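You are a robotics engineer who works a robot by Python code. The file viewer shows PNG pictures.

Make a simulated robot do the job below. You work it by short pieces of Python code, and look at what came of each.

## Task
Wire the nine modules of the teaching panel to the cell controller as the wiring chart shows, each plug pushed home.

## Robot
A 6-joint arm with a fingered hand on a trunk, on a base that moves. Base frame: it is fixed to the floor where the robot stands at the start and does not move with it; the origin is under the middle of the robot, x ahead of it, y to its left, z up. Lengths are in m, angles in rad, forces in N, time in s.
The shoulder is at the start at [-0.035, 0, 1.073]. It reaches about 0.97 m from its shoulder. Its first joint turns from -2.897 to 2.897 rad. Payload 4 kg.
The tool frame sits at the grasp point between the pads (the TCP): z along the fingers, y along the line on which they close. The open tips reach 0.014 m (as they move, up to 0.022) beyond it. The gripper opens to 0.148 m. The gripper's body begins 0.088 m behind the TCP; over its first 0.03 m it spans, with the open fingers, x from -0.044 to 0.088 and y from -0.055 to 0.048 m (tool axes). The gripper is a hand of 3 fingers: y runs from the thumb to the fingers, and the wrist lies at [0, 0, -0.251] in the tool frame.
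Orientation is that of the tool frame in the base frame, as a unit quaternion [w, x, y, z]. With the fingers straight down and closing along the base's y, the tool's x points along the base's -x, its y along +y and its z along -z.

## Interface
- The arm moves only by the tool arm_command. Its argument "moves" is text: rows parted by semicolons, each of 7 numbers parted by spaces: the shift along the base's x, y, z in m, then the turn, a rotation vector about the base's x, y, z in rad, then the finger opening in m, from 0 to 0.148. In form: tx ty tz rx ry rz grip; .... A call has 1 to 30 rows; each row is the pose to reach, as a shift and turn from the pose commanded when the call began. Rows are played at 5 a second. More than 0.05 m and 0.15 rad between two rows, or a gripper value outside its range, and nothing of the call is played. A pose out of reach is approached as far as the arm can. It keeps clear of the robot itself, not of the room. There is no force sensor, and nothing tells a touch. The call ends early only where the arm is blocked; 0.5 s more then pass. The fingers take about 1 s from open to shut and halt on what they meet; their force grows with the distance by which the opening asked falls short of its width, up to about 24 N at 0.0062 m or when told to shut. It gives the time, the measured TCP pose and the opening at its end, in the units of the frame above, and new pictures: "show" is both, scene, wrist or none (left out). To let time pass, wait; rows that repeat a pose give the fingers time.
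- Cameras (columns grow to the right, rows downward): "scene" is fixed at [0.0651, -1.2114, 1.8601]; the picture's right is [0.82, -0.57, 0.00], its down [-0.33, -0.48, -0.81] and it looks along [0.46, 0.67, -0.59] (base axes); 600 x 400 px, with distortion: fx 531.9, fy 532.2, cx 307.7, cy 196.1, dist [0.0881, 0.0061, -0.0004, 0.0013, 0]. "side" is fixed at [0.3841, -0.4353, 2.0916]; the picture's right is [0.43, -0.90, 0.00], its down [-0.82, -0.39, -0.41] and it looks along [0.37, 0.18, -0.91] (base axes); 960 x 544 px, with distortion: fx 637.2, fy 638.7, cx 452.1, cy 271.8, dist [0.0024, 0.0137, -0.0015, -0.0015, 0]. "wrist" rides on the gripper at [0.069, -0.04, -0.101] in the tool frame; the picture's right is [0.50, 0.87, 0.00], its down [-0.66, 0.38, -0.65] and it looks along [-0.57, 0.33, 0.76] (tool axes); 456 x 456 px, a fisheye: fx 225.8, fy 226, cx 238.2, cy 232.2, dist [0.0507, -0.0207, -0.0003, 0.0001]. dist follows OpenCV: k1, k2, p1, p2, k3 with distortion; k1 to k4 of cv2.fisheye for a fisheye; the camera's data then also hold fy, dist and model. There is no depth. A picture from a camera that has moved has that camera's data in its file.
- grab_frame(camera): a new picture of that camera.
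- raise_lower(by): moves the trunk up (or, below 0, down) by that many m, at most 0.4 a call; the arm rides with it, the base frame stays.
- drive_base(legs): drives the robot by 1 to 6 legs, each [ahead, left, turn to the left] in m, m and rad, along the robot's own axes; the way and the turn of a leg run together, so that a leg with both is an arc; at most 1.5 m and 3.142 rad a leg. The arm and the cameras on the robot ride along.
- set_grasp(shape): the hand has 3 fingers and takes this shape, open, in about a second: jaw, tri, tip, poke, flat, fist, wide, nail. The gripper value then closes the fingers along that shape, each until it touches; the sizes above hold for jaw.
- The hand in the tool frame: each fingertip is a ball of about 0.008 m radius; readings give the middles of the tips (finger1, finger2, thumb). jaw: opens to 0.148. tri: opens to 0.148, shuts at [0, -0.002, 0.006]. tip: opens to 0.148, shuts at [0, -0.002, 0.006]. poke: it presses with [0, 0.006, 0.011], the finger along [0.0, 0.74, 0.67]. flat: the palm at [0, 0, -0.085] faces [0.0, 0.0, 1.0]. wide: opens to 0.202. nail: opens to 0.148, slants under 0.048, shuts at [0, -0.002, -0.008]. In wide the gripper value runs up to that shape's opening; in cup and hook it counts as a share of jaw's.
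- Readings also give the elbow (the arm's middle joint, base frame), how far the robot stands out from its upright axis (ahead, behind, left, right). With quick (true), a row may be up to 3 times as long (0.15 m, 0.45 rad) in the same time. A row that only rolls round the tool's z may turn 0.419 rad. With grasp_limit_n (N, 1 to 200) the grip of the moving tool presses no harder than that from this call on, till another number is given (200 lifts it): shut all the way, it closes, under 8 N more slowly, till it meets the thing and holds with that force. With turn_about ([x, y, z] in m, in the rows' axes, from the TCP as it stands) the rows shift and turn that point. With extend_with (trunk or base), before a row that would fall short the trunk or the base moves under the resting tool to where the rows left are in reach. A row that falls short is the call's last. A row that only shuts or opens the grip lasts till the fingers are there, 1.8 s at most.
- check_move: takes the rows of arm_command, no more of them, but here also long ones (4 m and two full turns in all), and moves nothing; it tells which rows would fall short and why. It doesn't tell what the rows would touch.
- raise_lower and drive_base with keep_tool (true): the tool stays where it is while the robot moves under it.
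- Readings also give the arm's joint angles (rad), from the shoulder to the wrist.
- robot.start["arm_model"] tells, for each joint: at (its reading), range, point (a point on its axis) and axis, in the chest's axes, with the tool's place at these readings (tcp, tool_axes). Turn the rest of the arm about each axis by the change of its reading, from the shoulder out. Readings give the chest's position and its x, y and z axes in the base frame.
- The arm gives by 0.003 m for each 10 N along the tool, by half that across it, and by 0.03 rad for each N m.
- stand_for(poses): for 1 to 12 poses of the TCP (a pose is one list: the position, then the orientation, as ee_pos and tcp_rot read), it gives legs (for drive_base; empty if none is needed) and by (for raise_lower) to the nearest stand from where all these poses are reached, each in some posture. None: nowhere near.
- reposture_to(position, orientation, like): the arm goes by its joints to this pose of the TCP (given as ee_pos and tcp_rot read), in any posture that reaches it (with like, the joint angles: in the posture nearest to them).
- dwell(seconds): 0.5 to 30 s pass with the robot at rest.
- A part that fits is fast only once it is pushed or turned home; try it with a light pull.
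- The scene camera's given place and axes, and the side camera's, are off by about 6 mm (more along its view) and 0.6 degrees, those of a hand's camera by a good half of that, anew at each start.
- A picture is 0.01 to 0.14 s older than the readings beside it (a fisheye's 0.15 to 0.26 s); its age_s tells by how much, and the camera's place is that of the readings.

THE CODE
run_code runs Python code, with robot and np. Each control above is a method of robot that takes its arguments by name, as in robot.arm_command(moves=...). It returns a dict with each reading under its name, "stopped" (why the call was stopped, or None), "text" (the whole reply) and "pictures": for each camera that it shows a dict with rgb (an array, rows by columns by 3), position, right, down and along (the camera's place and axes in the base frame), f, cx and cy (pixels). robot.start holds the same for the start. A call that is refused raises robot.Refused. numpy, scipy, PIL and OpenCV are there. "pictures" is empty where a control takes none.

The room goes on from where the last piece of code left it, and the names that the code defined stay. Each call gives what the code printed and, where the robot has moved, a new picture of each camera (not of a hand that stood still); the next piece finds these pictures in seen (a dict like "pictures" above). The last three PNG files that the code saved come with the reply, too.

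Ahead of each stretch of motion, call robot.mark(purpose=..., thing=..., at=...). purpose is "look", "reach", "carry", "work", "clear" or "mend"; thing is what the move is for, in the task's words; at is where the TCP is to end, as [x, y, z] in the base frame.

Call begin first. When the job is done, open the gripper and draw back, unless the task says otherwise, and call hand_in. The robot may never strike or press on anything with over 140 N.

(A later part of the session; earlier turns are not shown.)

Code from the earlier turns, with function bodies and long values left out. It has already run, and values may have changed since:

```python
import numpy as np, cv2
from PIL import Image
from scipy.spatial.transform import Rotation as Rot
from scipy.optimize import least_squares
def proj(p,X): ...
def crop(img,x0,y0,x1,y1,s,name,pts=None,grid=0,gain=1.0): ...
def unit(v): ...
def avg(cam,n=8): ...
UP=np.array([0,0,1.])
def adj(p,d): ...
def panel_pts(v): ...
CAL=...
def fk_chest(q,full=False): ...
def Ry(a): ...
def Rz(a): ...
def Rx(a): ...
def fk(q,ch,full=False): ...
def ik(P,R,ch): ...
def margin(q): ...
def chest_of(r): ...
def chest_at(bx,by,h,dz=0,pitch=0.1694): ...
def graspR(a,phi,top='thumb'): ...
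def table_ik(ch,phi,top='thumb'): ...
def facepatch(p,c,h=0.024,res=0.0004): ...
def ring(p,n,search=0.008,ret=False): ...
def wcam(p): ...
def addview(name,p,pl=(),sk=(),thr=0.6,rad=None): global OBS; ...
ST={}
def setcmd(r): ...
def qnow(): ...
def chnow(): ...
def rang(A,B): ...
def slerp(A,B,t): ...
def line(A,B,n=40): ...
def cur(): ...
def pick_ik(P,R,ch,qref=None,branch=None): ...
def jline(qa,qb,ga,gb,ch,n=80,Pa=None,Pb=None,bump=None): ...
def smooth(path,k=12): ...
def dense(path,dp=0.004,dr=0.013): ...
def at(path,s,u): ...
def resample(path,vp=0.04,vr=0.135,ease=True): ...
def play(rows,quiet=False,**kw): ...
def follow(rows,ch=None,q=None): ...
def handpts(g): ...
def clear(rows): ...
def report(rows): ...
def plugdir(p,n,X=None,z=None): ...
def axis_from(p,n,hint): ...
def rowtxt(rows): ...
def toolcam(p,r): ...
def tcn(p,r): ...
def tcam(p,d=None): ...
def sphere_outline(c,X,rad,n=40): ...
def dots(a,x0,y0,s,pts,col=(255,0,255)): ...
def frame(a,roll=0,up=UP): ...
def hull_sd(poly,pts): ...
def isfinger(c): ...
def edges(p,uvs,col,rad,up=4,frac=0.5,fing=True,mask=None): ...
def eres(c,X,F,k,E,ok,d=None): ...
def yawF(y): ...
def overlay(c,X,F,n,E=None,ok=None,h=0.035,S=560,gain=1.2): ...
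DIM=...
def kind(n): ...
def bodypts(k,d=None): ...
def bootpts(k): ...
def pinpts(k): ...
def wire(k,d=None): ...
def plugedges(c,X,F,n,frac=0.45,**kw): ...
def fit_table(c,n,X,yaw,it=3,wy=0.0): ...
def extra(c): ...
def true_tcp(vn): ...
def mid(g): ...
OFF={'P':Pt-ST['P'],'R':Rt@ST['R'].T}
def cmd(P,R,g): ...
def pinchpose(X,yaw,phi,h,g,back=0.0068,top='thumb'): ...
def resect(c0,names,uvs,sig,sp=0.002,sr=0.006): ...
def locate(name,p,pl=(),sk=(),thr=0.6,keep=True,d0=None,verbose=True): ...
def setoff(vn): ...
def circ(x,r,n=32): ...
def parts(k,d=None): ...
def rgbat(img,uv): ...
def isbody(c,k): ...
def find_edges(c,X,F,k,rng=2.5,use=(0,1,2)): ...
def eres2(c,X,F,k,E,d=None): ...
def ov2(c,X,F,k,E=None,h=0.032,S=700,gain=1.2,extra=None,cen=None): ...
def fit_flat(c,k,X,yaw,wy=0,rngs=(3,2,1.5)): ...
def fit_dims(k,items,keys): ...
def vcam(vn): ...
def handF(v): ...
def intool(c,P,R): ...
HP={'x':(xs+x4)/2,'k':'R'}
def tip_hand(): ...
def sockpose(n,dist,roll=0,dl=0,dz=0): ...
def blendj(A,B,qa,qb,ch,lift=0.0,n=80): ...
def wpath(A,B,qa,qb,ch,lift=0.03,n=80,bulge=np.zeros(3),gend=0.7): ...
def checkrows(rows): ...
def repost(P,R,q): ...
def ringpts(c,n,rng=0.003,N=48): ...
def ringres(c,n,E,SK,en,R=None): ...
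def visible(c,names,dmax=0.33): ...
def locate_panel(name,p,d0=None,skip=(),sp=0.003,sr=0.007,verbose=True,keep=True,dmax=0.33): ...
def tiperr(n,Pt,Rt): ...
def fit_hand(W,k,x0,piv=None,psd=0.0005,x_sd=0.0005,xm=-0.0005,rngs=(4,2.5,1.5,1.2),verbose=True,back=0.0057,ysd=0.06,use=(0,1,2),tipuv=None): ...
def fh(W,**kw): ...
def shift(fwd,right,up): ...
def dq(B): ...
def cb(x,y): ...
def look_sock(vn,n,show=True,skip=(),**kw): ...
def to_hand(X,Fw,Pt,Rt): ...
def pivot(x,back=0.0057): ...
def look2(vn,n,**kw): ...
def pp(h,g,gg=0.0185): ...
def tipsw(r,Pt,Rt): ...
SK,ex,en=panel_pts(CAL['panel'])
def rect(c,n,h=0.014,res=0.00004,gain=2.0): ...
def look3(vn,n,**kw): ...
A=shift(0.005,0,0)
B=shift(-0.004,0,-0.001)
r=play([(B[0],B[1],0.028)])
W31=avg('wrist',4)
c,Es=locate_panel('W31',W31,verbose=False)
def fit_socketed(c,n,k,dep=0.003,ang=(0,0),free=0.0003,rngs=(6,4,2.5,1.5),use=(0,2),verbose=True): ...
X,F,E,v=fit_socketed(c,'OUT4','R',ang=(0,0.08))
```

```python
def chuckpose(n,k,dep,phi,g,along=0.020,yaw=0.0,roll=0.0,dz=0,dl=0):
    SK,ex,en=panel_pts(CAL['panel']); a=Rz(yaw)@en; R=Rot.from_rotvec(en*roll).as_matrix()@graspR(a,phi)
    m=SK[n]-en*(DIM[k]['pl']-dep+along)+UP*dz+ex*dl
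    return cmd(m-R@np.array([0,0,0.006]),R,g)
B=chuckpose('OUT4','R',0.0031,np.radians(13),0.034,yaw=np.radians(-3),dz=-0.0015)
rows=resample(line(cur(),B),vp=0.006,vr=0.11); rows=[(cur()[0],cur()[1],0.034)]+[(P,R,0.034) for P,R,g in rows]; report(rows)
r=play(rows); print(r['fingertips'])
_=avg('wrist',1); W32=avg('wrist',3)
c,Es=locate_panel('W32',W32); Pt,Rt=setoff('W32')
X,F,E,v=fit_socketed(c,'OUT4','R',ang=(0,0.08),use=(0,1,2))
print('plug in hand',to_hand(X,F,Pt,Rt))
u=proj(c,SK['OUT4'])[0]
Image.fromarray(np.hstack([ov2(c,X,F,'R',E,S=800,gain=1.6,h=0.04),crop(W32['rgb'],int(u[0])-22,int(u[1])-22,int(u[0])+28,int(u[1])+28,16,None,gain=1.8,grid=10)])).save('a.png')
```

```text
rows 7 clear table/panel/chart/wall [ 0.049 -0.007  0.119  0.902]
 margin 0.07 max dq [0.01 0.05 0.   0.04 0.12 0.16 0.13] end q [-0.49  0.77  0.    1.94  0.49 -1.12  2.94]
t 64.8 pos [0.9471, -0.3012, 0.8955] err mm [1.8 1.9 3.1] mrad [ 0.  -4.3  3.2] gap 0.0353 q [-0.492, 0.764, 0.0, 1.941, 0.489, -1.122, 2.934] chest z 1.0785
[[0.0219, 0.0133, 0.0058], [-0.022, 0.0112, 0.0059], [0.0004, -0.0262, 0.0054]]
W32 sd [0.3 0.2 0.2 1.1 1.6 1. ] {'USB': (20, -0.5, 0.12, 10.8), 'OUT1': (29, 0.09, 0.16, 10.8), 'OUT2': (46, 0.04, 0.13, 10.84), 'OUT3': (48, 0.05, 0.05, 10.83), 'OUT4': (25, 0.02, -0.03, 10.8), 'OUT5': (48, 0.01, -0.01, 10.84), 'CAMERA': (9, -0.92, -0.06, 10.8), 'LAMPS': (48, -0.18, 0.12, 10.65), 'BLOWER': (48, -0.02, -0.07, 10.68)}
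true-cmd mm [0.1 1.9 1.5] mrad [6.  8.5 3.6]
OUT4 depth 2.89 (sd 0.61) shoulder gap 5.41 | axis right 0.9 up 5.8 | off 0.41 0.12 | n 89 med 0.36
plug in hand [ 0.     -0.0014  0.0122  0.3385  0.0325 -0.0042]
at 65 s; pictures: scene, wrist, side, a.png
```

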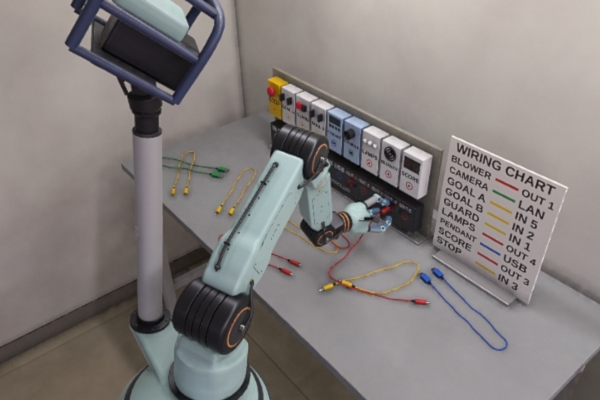

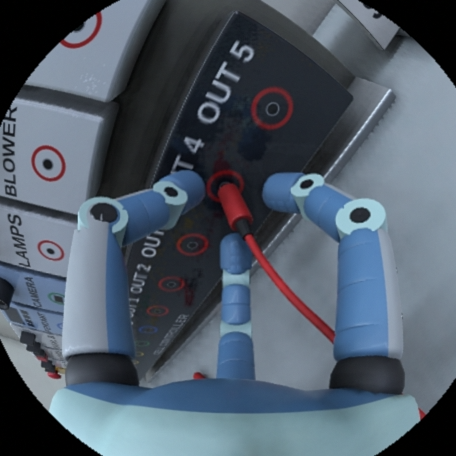

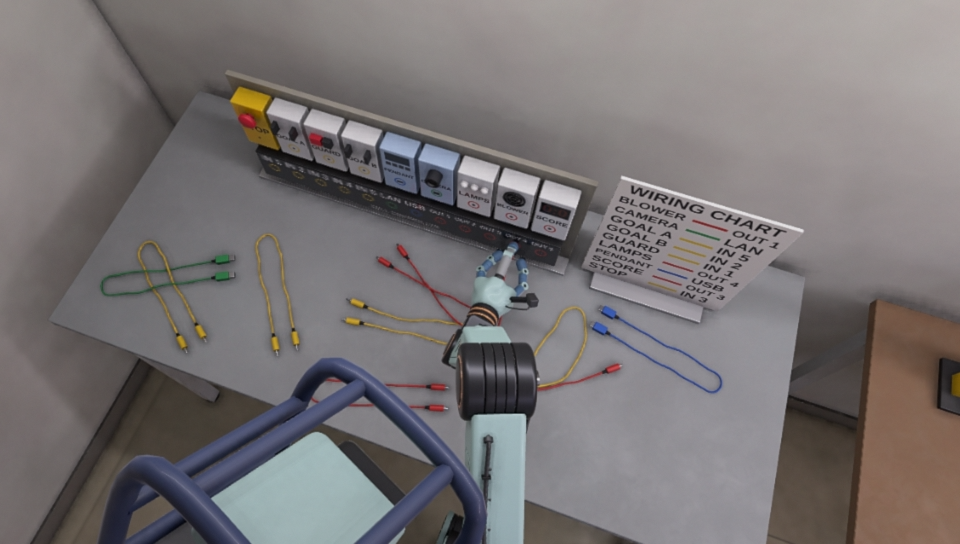

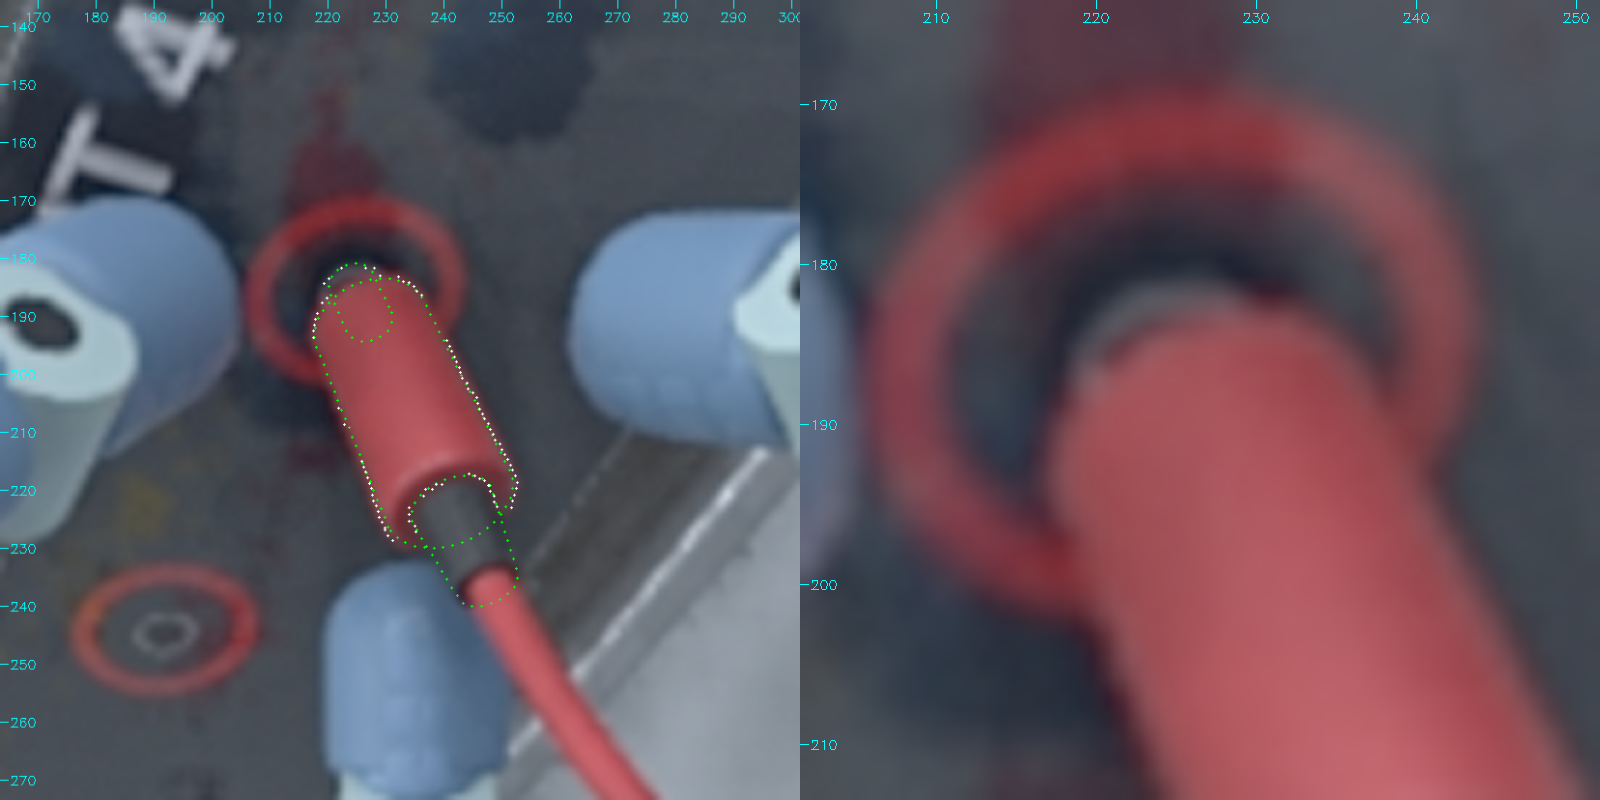

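```python
robot.mark(purpose='work',thing='push red plug home in OUT 4',at=list(map(float,ST['P']+en*0.006)))
r=play([(ST['P'],ST['R'],0.016),(ST['P'],ST['R'],0.0)],grasp_limit_n=200); print(r['fingertips'])
def look_in(vn,n,k,**kw):
    _=robot.grab_frame(camera='wrist'); W=avg('wrist',2); c,Es=locate_panel(vn,W,verbose=False,skip=kw.pop('skip',())); Pt,Rt=setoff(vn)
    X,F,E,v=fit_socketed(c,n,k,**kw); SK,ex,en=panel_pts(CAL['panel']); u=proj(c,SK[n])[0]; xh=to_hand(X,F,Pt,Rt); print('   in hand',np.round(xh[:3]*1000,1),np.round(np.degrees(xh[3:]),1))
    Image.fromarray(np.hstack([ov2(c,X,F,k,E,S=700,gain=1.6,h=0.04),crop(W['rgb'],int(u[0])-22,int(u[1])-22,int(u[0])+28,int(u[1])+28,14,None,gain=1.8,grid=10)])).save('a.png')
    return v
v=look_in('W33','OUT4','R',ang=(0,0.08))
A=shift(0.003,0,0.0015); B=shift(0.009,0,0.002)
r=play([A,B]); print(r['fingertips'])
v=look_in('W34','OUT4','R',dep=0.005)
```

```text
t 66.3 pos [0.9468, -0.3016, 0.8943] err mm [1.5 1.5 1.9] mrad [ 1.  -7.4  2. ] gap 0.0182 q [-0.492, 0.766, 0.0, 1.937, 0.487, -1.124, 2.932] chest z 1.0786
[[0.0098, 0.0053, 0.0027], [-0.0098, 0.0052, 0.0029], [0.001, -0.0124, 0.0022]]
true-cmd mm [0.5 1.3 2. ] mrad [ 1.3 -7.3  3.7]
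OUT4 depth 4.23 (sd 0.74) shoulder gap 4.07 | axis right 1.5 up 3.2 | off 0.08 0.01 | n 32 med 0.23
   in hand [-1.1 -1.8 13.1] [15.9  1.3 -0. ]
t 67.2 pos [0.9525, -0.3001, 0.8949] err mm [-1.7  2.1  0.5] mrad [-0.3 -2.3  1.2] gap 0.0184 q [-0.489, 0.768, 0.0, 1.92, 0.489, -1.103, 2.925] chest z 1.078
[[0.01, 0.0053, 0.0035], [-0.0102, 0.0061, 0.0032], [0.0003, -0.0113, 0.0032]]
true-cmd mm [-4.8  1.3  1.4] mrad [ 0.6 -5.4  3.7]
OUT4 depth 6.61 (sd 0.88) shoulder gap 1.69 | axis right 3.3 up 1.3 | off 0.03 -0.02 | n 42 med 0.22
   in hand [-1.1 -0.7 12. ] [14.1 -0.6 -0.1]
at 67 s; pictures: scene, wrist, side, a.png
```

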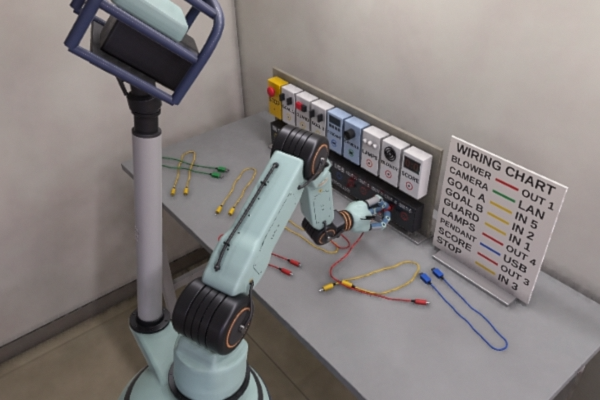

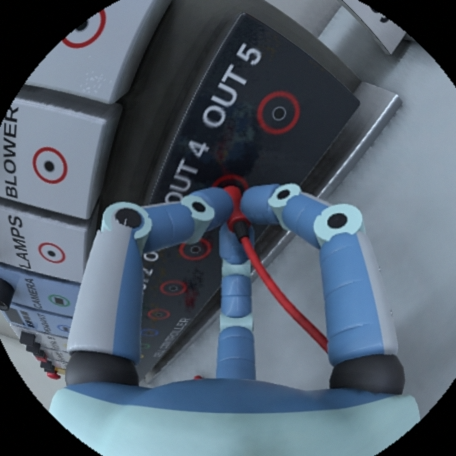

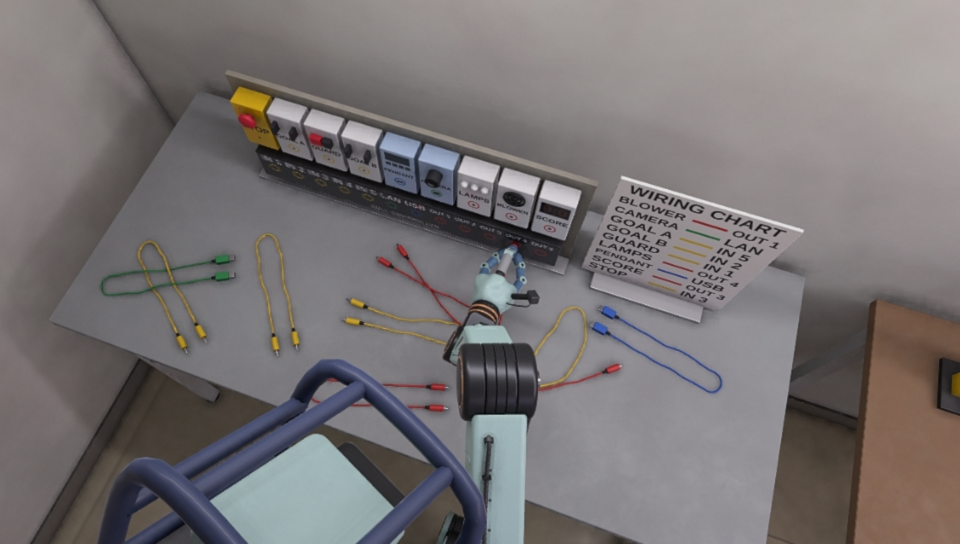

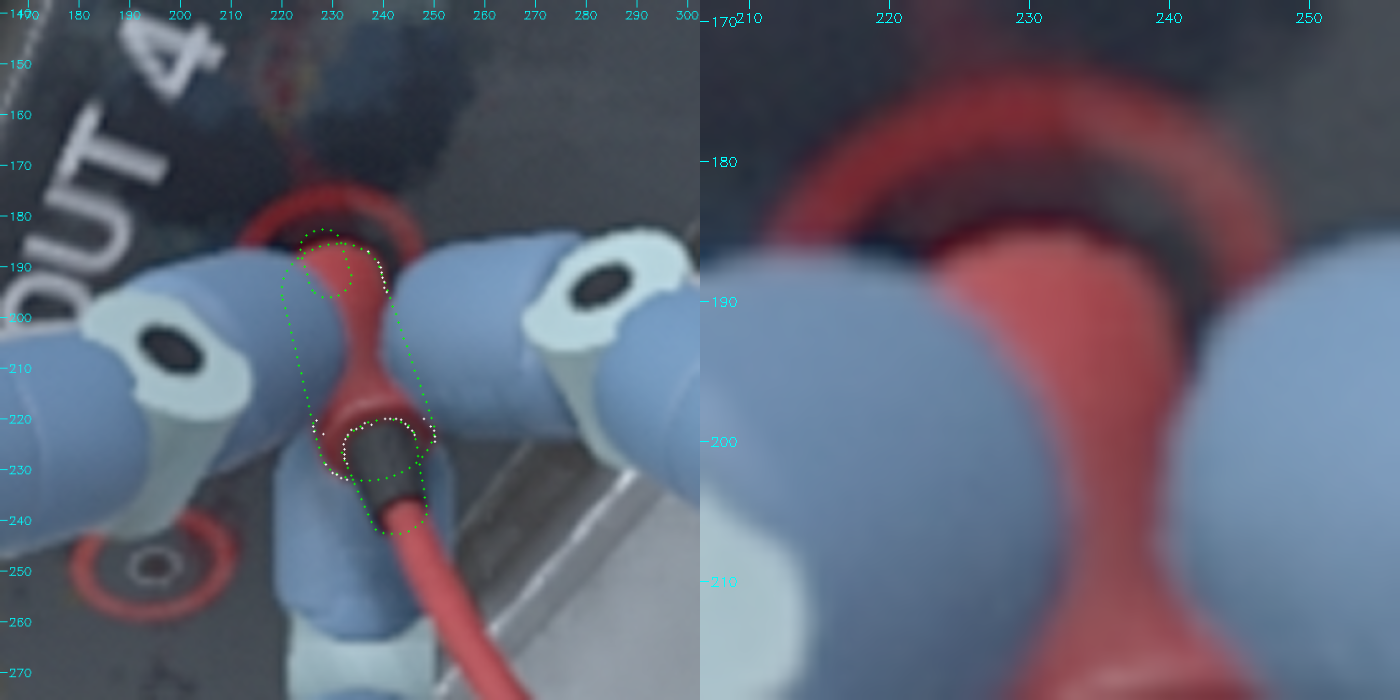

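```python
import os
import inspect
print(DIM); print(HP); print(OFF); print(CAL['panel'],CAL['W'],CAL['zp'])
print(ST['r']['text'])
p=robot.grab_frame(camera='wrist')['pictures']['wrist']; Image.fromarray(cv2.resize(p['rgb'],None,fx=2,fy=2,interpolation=cv2.INTER_CUBIC)).save('w.png')
p=robot.grab_frame(camera='side')['pictures']['side']; Image.fromarray(p['rgb']).save('s.png')
p=robot.grab_frame(camera='scene')['pictures']['scene']; Image.fromarray(cv2.resize(p['rgb'],None,fx=2,fy=2,interpolation=cv2.INTER_CUBIC)).save('c.png')
```

```text
{'R': {'L': 0.028350964476387262, 'D': 0.012372771415636537, 'pl': 0.0083, 'pd': 0.0052, 'bl': 0.009752455340378054, 'b0': 0.007925855069000516, 'b1': 0.005642856087539355, 'tip': 0.001}, 'Y': {'L': 0.028, 'D': 0.0127, 'pl': 0.0135, 'pd': 0.0035, 'bl': 0.0095, 'b0': 0.008, 'b1': 0.0057, 'tip': 0.001}, 'B': {'L': 0.028, 'Wd': 0.018, 'H': 0.011, 'pl': 0.01, 'pw': 0.012, 'ph': 0.0045, 'bl': 0.011, 'b0': 0.0085, 'b1': 0.006, 'tip': 0.001}, 'G': {'L': 0.03, 'Wd': 0.018, 'H': 0.014, 'pl': 0.011, 'pw': 0.012, 'ph': 0.008, 'bl': 0.011, 'b0': 0.0085, 'b1': 0.006, 'tip': 0.001}}
{'x': array([-0.0002,  0.0055,  0.0096,  0.7148,  0.0425,  0.0036]), 'k': 'R', 'E': array([[250.1225, 237.3138,   0.    ],
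       [249.8616, 236.2388,   0.    ],
       [248.6591, 235.9441,   0.    ],
       [248.0446, 235.1543,   0.    ],
       [247.7234, 234.1174,   0.    ],
       [246.7116, 233.6621,   0.    ],
       [246.0359, 232.9238,   0.    ],
       [245.0303, 231.1559,   0.    ],
       [239.9727, 224.9562,   0.    ],
       [238.8245, 223.3084,   0.    ],
       [233.9255, 218.2825,   0.    ],
       [232.9125, 217.8283,   0.    ],
       [232.7621, 216.6476,   0.    ],
       [232.0298, 215.9569,   0.    ],
       [231.1996, 191.0849,   0.    ],
       [233.0834, 190.0151,   0.    ],
       [234.0973, 189.6236,   0.    ],
       [235.178 , 189.5405,   0.    ],
       [238.9533, 191.8275,   0.    ],
       [239.3108, 192.8638,   0.    ],
       [239.9488, 193.6355,   0.    ],
       [265.3257, 221.9231,   0.    ],
       [266.2931, 222.3827,   0.    ],
       [266.8825, 223.1071,   0.    ],
       [267.2191, 223.9754,   0.    ],
       [253.3764, 237.8997,   0.    ],
       [252.3836, 238.1344,   0.    ],
       [251.4089, 237.8233,   0.    ],
       [253.9495, 236.0204,   2.    ],
       [258.6823, 228.7464,   2.    ],
       [262.1399, 226.75  ,   2.    ],
       [263.1134, 226.5746,   2.    ],
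       [263.9916, 226.5982,   2.    ],
       [264.8045, 226.7177,   2.    ],
       [265.9042, 227.1044,   2.    ],
       [266.1435, 228.1589,   2.    ],
       [266.6533, 229.022 ,   2.    ],
       [267.0127, 229.9887,   2.    ],
       [267.6397, 230.7711,   2.    ],
       [268.2014, 231.5984,   2.    ],
       [269.0496, 232.2285,   2.    ],
       [269.5234, 233.1164,   2.    ],
       [270.0305, 233.9814,   2.    ],
       [270.5658, 234.8269,   2.    ],
       [271.0472, 235.7096,   2.    ],
       [271.6759, 236.4908,   2.    ],
       [272.2244, 237.3273,   2.    ],
       [272.9169, 238.0646,   2.    ],
       [273.398 , 238.9475,   2.    ],
       [273.9278, 239.7968,   2.    ],
       [274.674 , 240.5243,   2.    ],
       [274.9371, 241.5274,   2.    ],
       [268.367 , 247.8271,   2.    ],
       [267.289 , 247.8557,   2.    ],
       [266.5409, 247.2336,   2.    ],
       [265.7554, 246.6402,   2.    ],
       [264.9626, 246.0249,   2.    ],
       [264.2   , 245.3769,   2.    ],
       [263.3602, 244.8129,   2.    ],
       [262.7783, 243.9682,   2.    ],
       [262.1102, 243.2174,   2.    ],
       [261.1544, 242.7795,   2.    ],
       [260.6435, 241.8577,   2.    ],
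       [259.9294, 241.1568,   2.    ],
       [258.9803, 240.7117,   2.    ],
       [258.1932, 240.0903,   2.    ],
       [257.667 , 239.1851,   2.    ],
       [256.8097, 238.6401,   2.    ],
       [256.1734, 237.8546,   2.    ],
       [255.3846, 237.2351,   2.    ],
       [254.213 , 237.0321,   2.    ]]), 'piv': array([-0.0005,  0.0065,  0.0054]), 'y0': np.float64(0.04380361693462908), 'xm': 0.0}
{'P': array([-0.0048,  0.0013,  0.0014]), 'R': array([[ 1.    , -0.0037, -0.0054],
       [ 0.0037,  1.    , -0.0006],
       [ 0.0054,  0.0006,  1.    ]])}
[ 0.9215  0.2569  0.0997  0.8943  1.0037  0.0558  0.0777 -0.004   0.    ] [ 0.0013  0.001   0.0084 -0.0005 -0.0002 -0.0008] 0.8271397909364089
time: 67.2
ee_pos: [0.9525, -0.3001, 0.8949]
tcp_rot: [-0.451, 0.567, -0.54, 0.429]
finger_gap: 0.0184
shape: tri
fingertips: [[0.01, 0.0053, 0.0035], [-0.0102, 0.0061, 0.0032], [0.0003, -0.0113, 0.0032]]
joint angles: [-0.489, 0.768, 0.0, 1.92, 0.489, -1.103, 2.925]
elbow: [0.5958, -0.4018, 1.2701]
joints allow a turn about the tool's z of: [0.0, -5.934]
trunk travel left (down, up): [-0.225, 0.092]
robot x, y, heading: [0.3368, -0.5321, -0.007]
stands out: [0.629, 0.303, 0.356, 0.26]
chest position: [0.2732, -0.5335, 1.078]
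chest axes: [[0.9858, -0.006, -0.1679], [0.0061, 1.0, 0.0001], [0.1679, -0.0011, 0.9858]]
at 67 s; pictures: w.png, s.png, c.png
```

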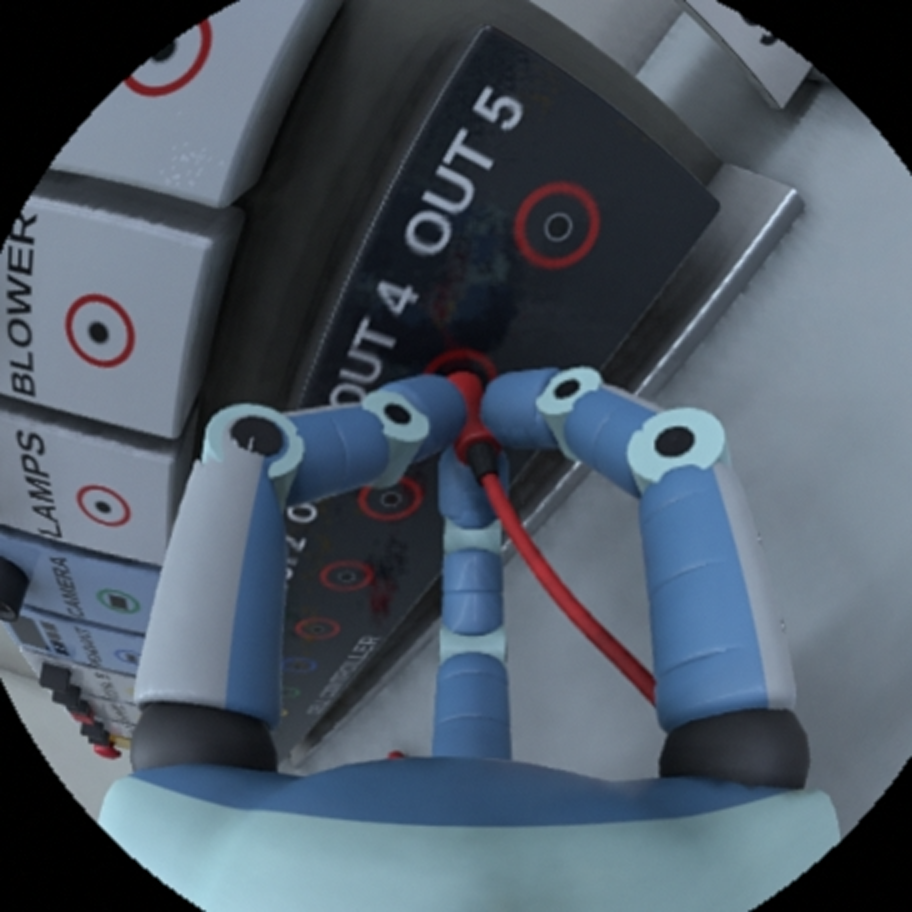

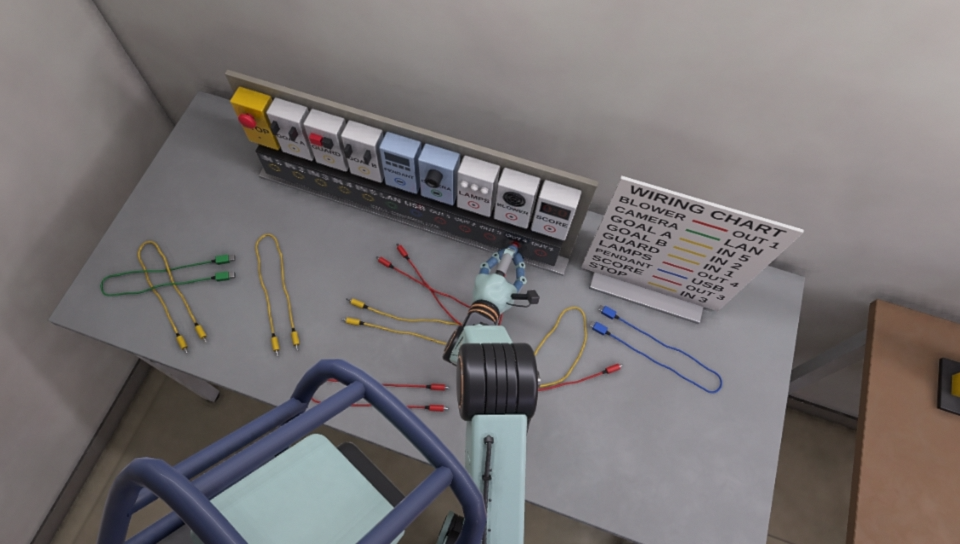

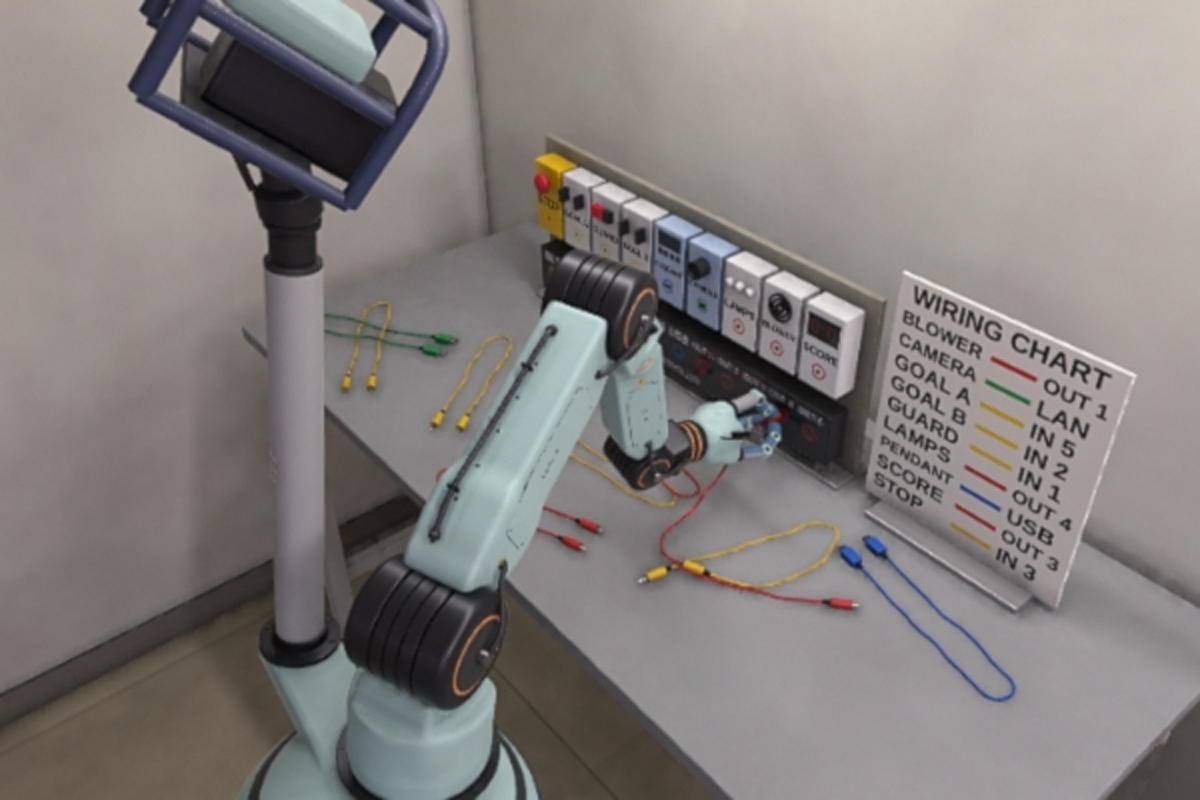

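```python
import time
SK,ex,en=panel_pts(CAL['panel'])
B=shift(0.004,0,0)
robot.mark(purpose='work',thing='red plug in OUT 4',at=list(map(float,B[0])))
r=play([shift(0.002,0,0),B]); print(r['fingertips'])
v=look_in('W35','OUT4','R',dep=0.0075,ang=(0.04,0))
```

```text
t 67.8 pos [0.9541, -0.3008, 0.8967] err mm [-4.1  1.   2.3] mrad [-1.2  0.7  2.3] gap 0.0184 q [-0.485, 0.768, 0.0, 1.913, 0.487, -1.096, 2.922] chest z 1.0771
[[0.01, 0.0053, 0.0035], [-0.0102, 0.0061, 0.0032], [0.0003, -0.0113, 0.0032]]
true-cmd mm [-6.2  0.7  1.3] mrad [ 0.5 -4.6  4. ]
OUT4 depth 9.35 (sd 0.92) shoulder gap -1.05 | axis right 2.7 up 1.7 | off 0.08 -0.09 | n 33 med 0.15
   in hand [-1.1 -0.8 12.1] [14.6  0.1 -0.1]
at 68 s; pictures: scene, wrist, side, a.png
```

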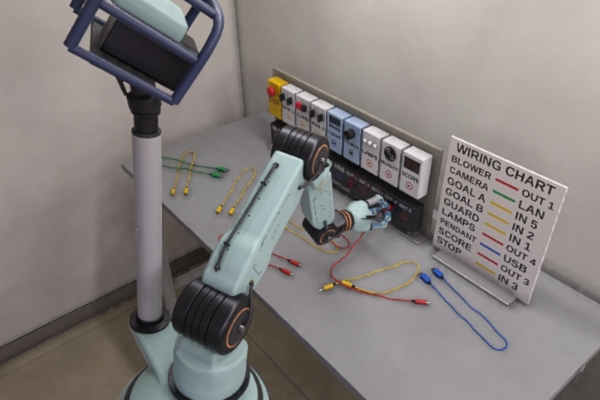

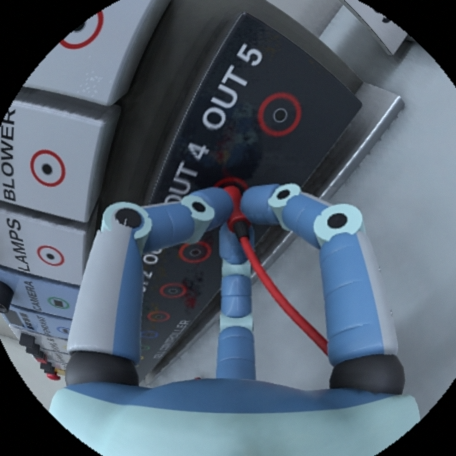

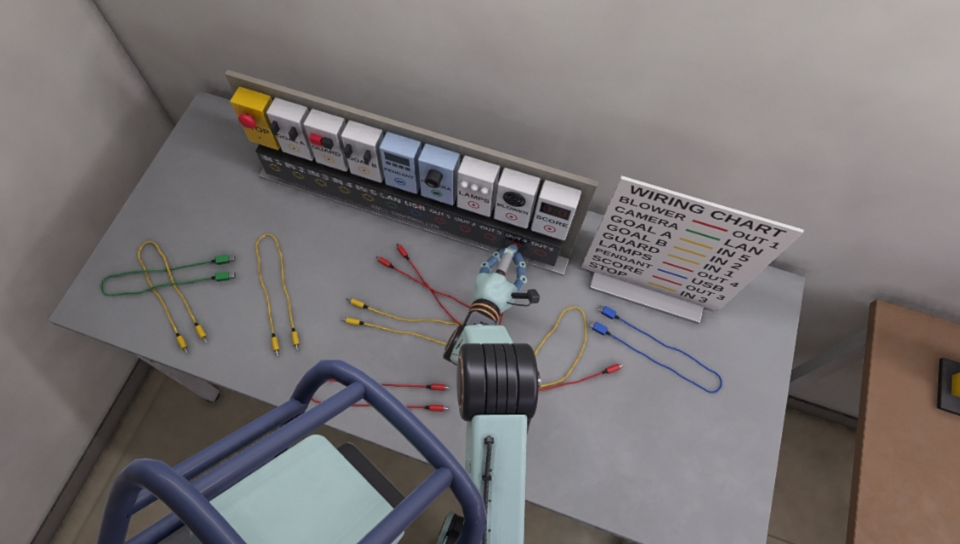

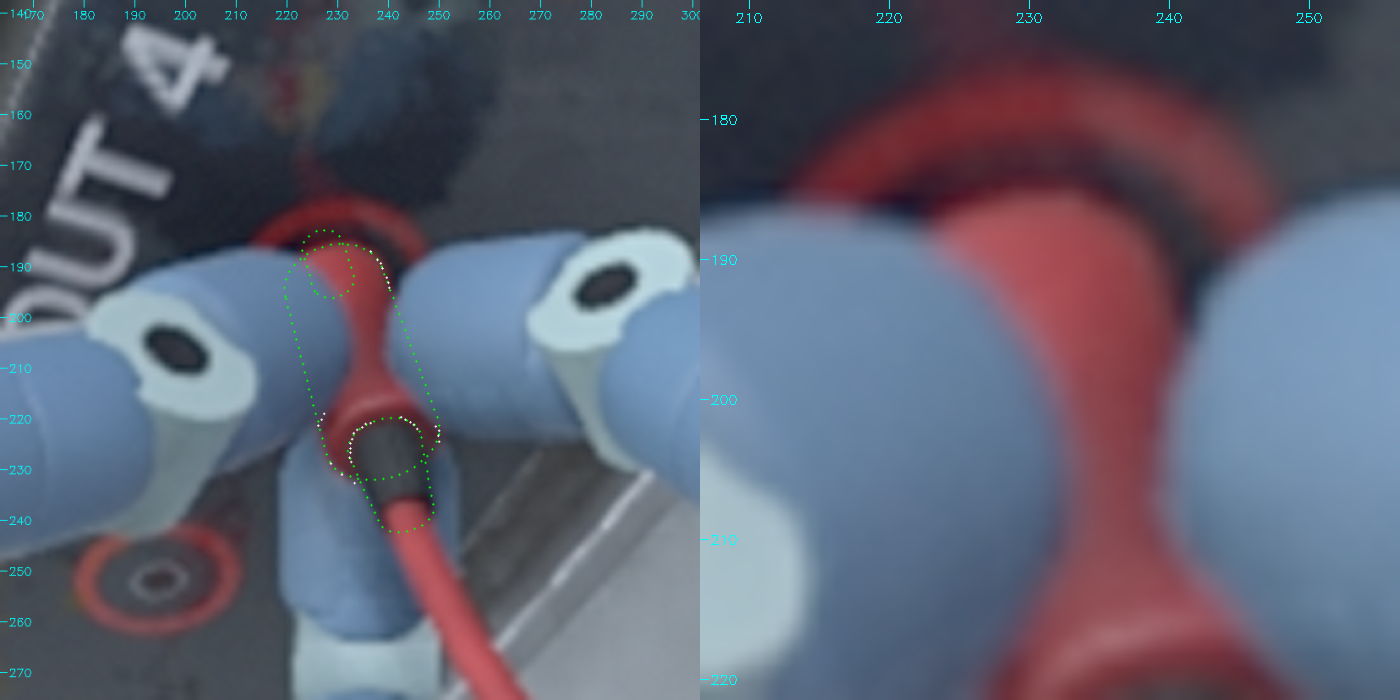

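```python
Pb,_=true_tcp('W35')
B=shift(0.003,0,-0.0005)
robot.mark(purpose='work',thing='red plug in OUT 4',at=list(map(float,B[0])))
r=play([B]); print(r['fingertips'])
v=look_in('W36','OUT4','R',dep=0.009,ang=(0.04,0.02)); print('adv',(true_tcp('W36')[0]-Pb)@en*1000)
```

```text
t 68.3 pos [0.9545, -0.3007, 0.8966] err mm [-6.7  0.8  2.7] mrad [-1.2  0.7  2.3] gap 0.0188 q [-0.485, 0.77, 0.0, 1.908, 0.489, -1.093, 2.92] chest z 1.078
[[0.01, 0.0053, 0.0035], [-0.0102, 0.0061, 0.0032], [-0.0001, -0.0105, 0.0015]]
true-cmd mm [-8.4  0.5  2.1] mrad [-0.  -2.8  4.3]
OUT4 depth 8.95 (sd 0.88) shoulder gap -0.65 | axis right 1.5 up 0.4 | off 0.03 -0.04 | n 39 med 0.16
   in hand [-0.9 -0.6 10.9] [13.4  1.2 -0. ]
adv 0.7592773009369669
at 68 s; pictures: scene, wrist, side, a.png
```

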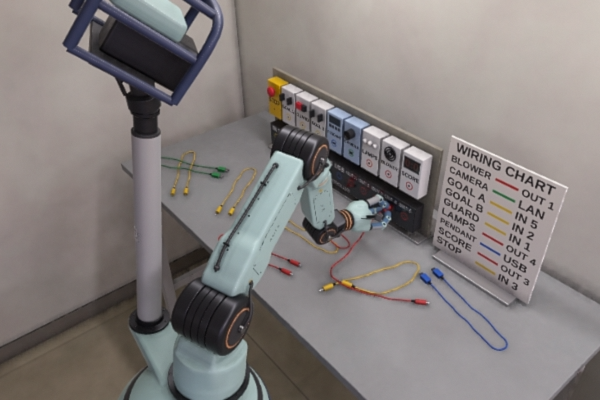

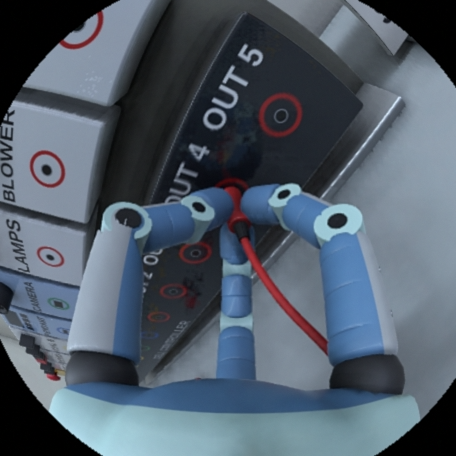

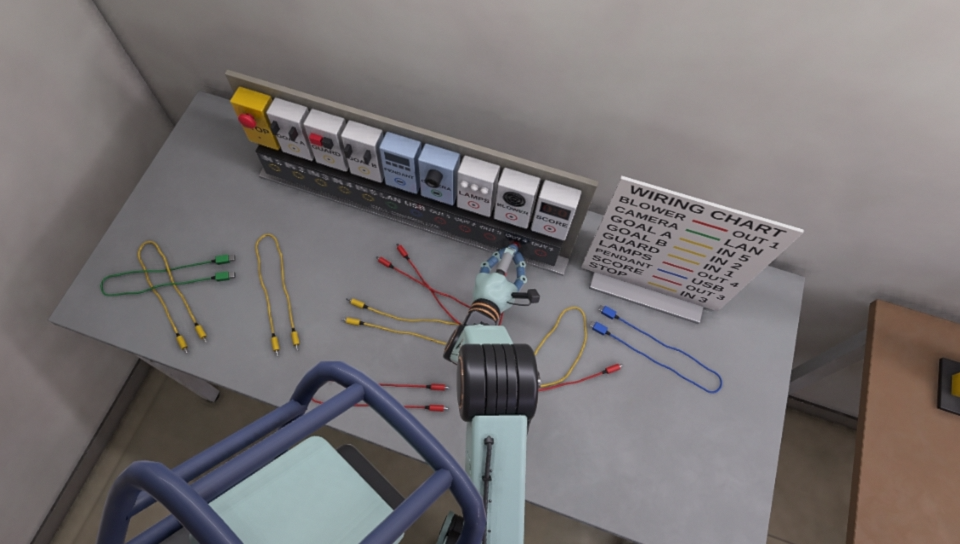

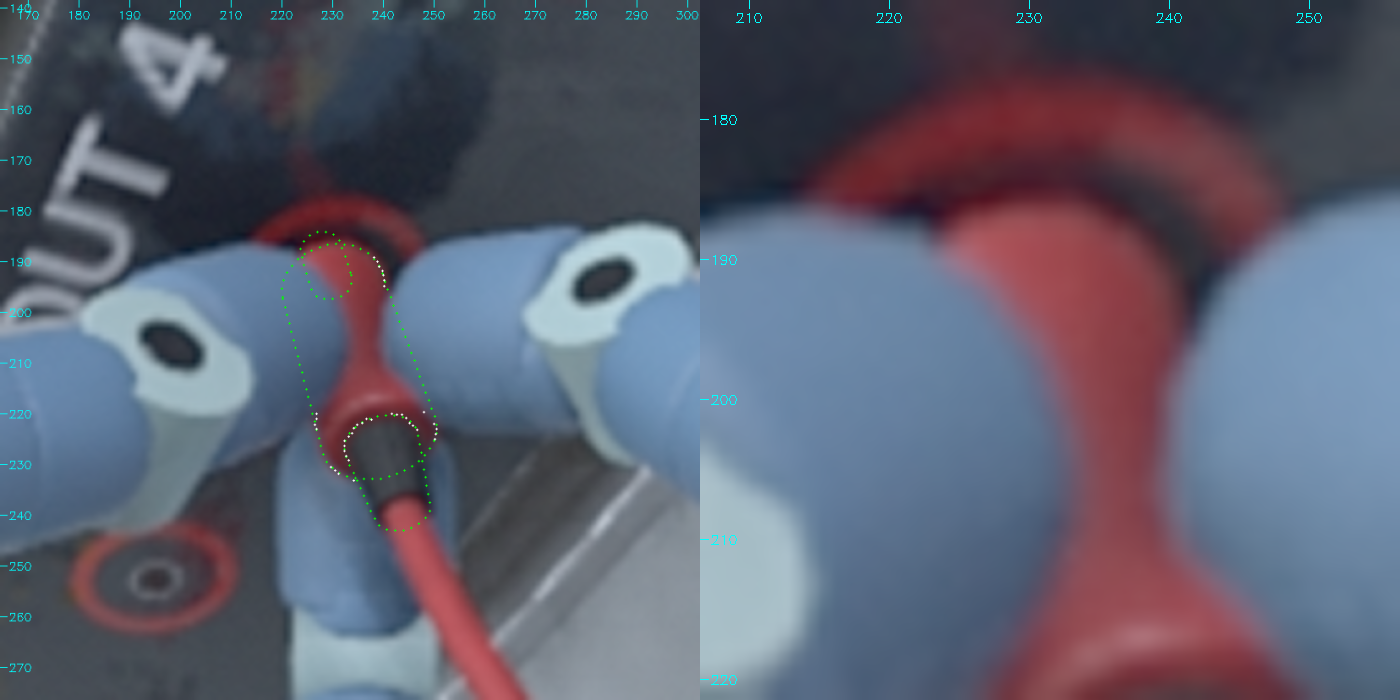

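```python
B=shift(-0.0103,0,0.0003)
robot.mark(purpose='work',thing='red plug in OUT 4 (light pull)',at=list(map(float,B[0])))
r=play([B]); print(r['fingertips'])
v=look_in('W37','OUT4','R',dep=0.009,ang=(0.04,0.02)); print('adv',(true_tcp('W37')[0]-Pb)@en*1000)
```

```text
t 68.8 pos [0.9519, -0.3017, 0.8963] err mm [0.9 0.9 2.1] mrad [ 2.6 -1.2 -0.1] gap 0.0183 q [-0.487, 0.766, 0.0, 1.92, 0.487, -1.105, 2.925] chest z 1.0776
[[0.01, 0.0053, 0.0035], [-0.0102, 0.0061, 0.0032], [-0.0007, -0.0113, 0.0033]]
true-cmd mm [1.3 1.5 1.8] mrad [ 0.3 -3.8  3.5]
OUT4 depth 9.13 (sd 0.73) shoulder gap -0.83 | axis right 1.7 up 0.5 | off 0.07 -0.05 | n 43 med 0.20
   in hand [-0.9 -0.7 11.6] [13.5  1.  -0.1]
adv 0.2782895915231618
at 69 s; pictures: scene, wrist, side, a.png
```

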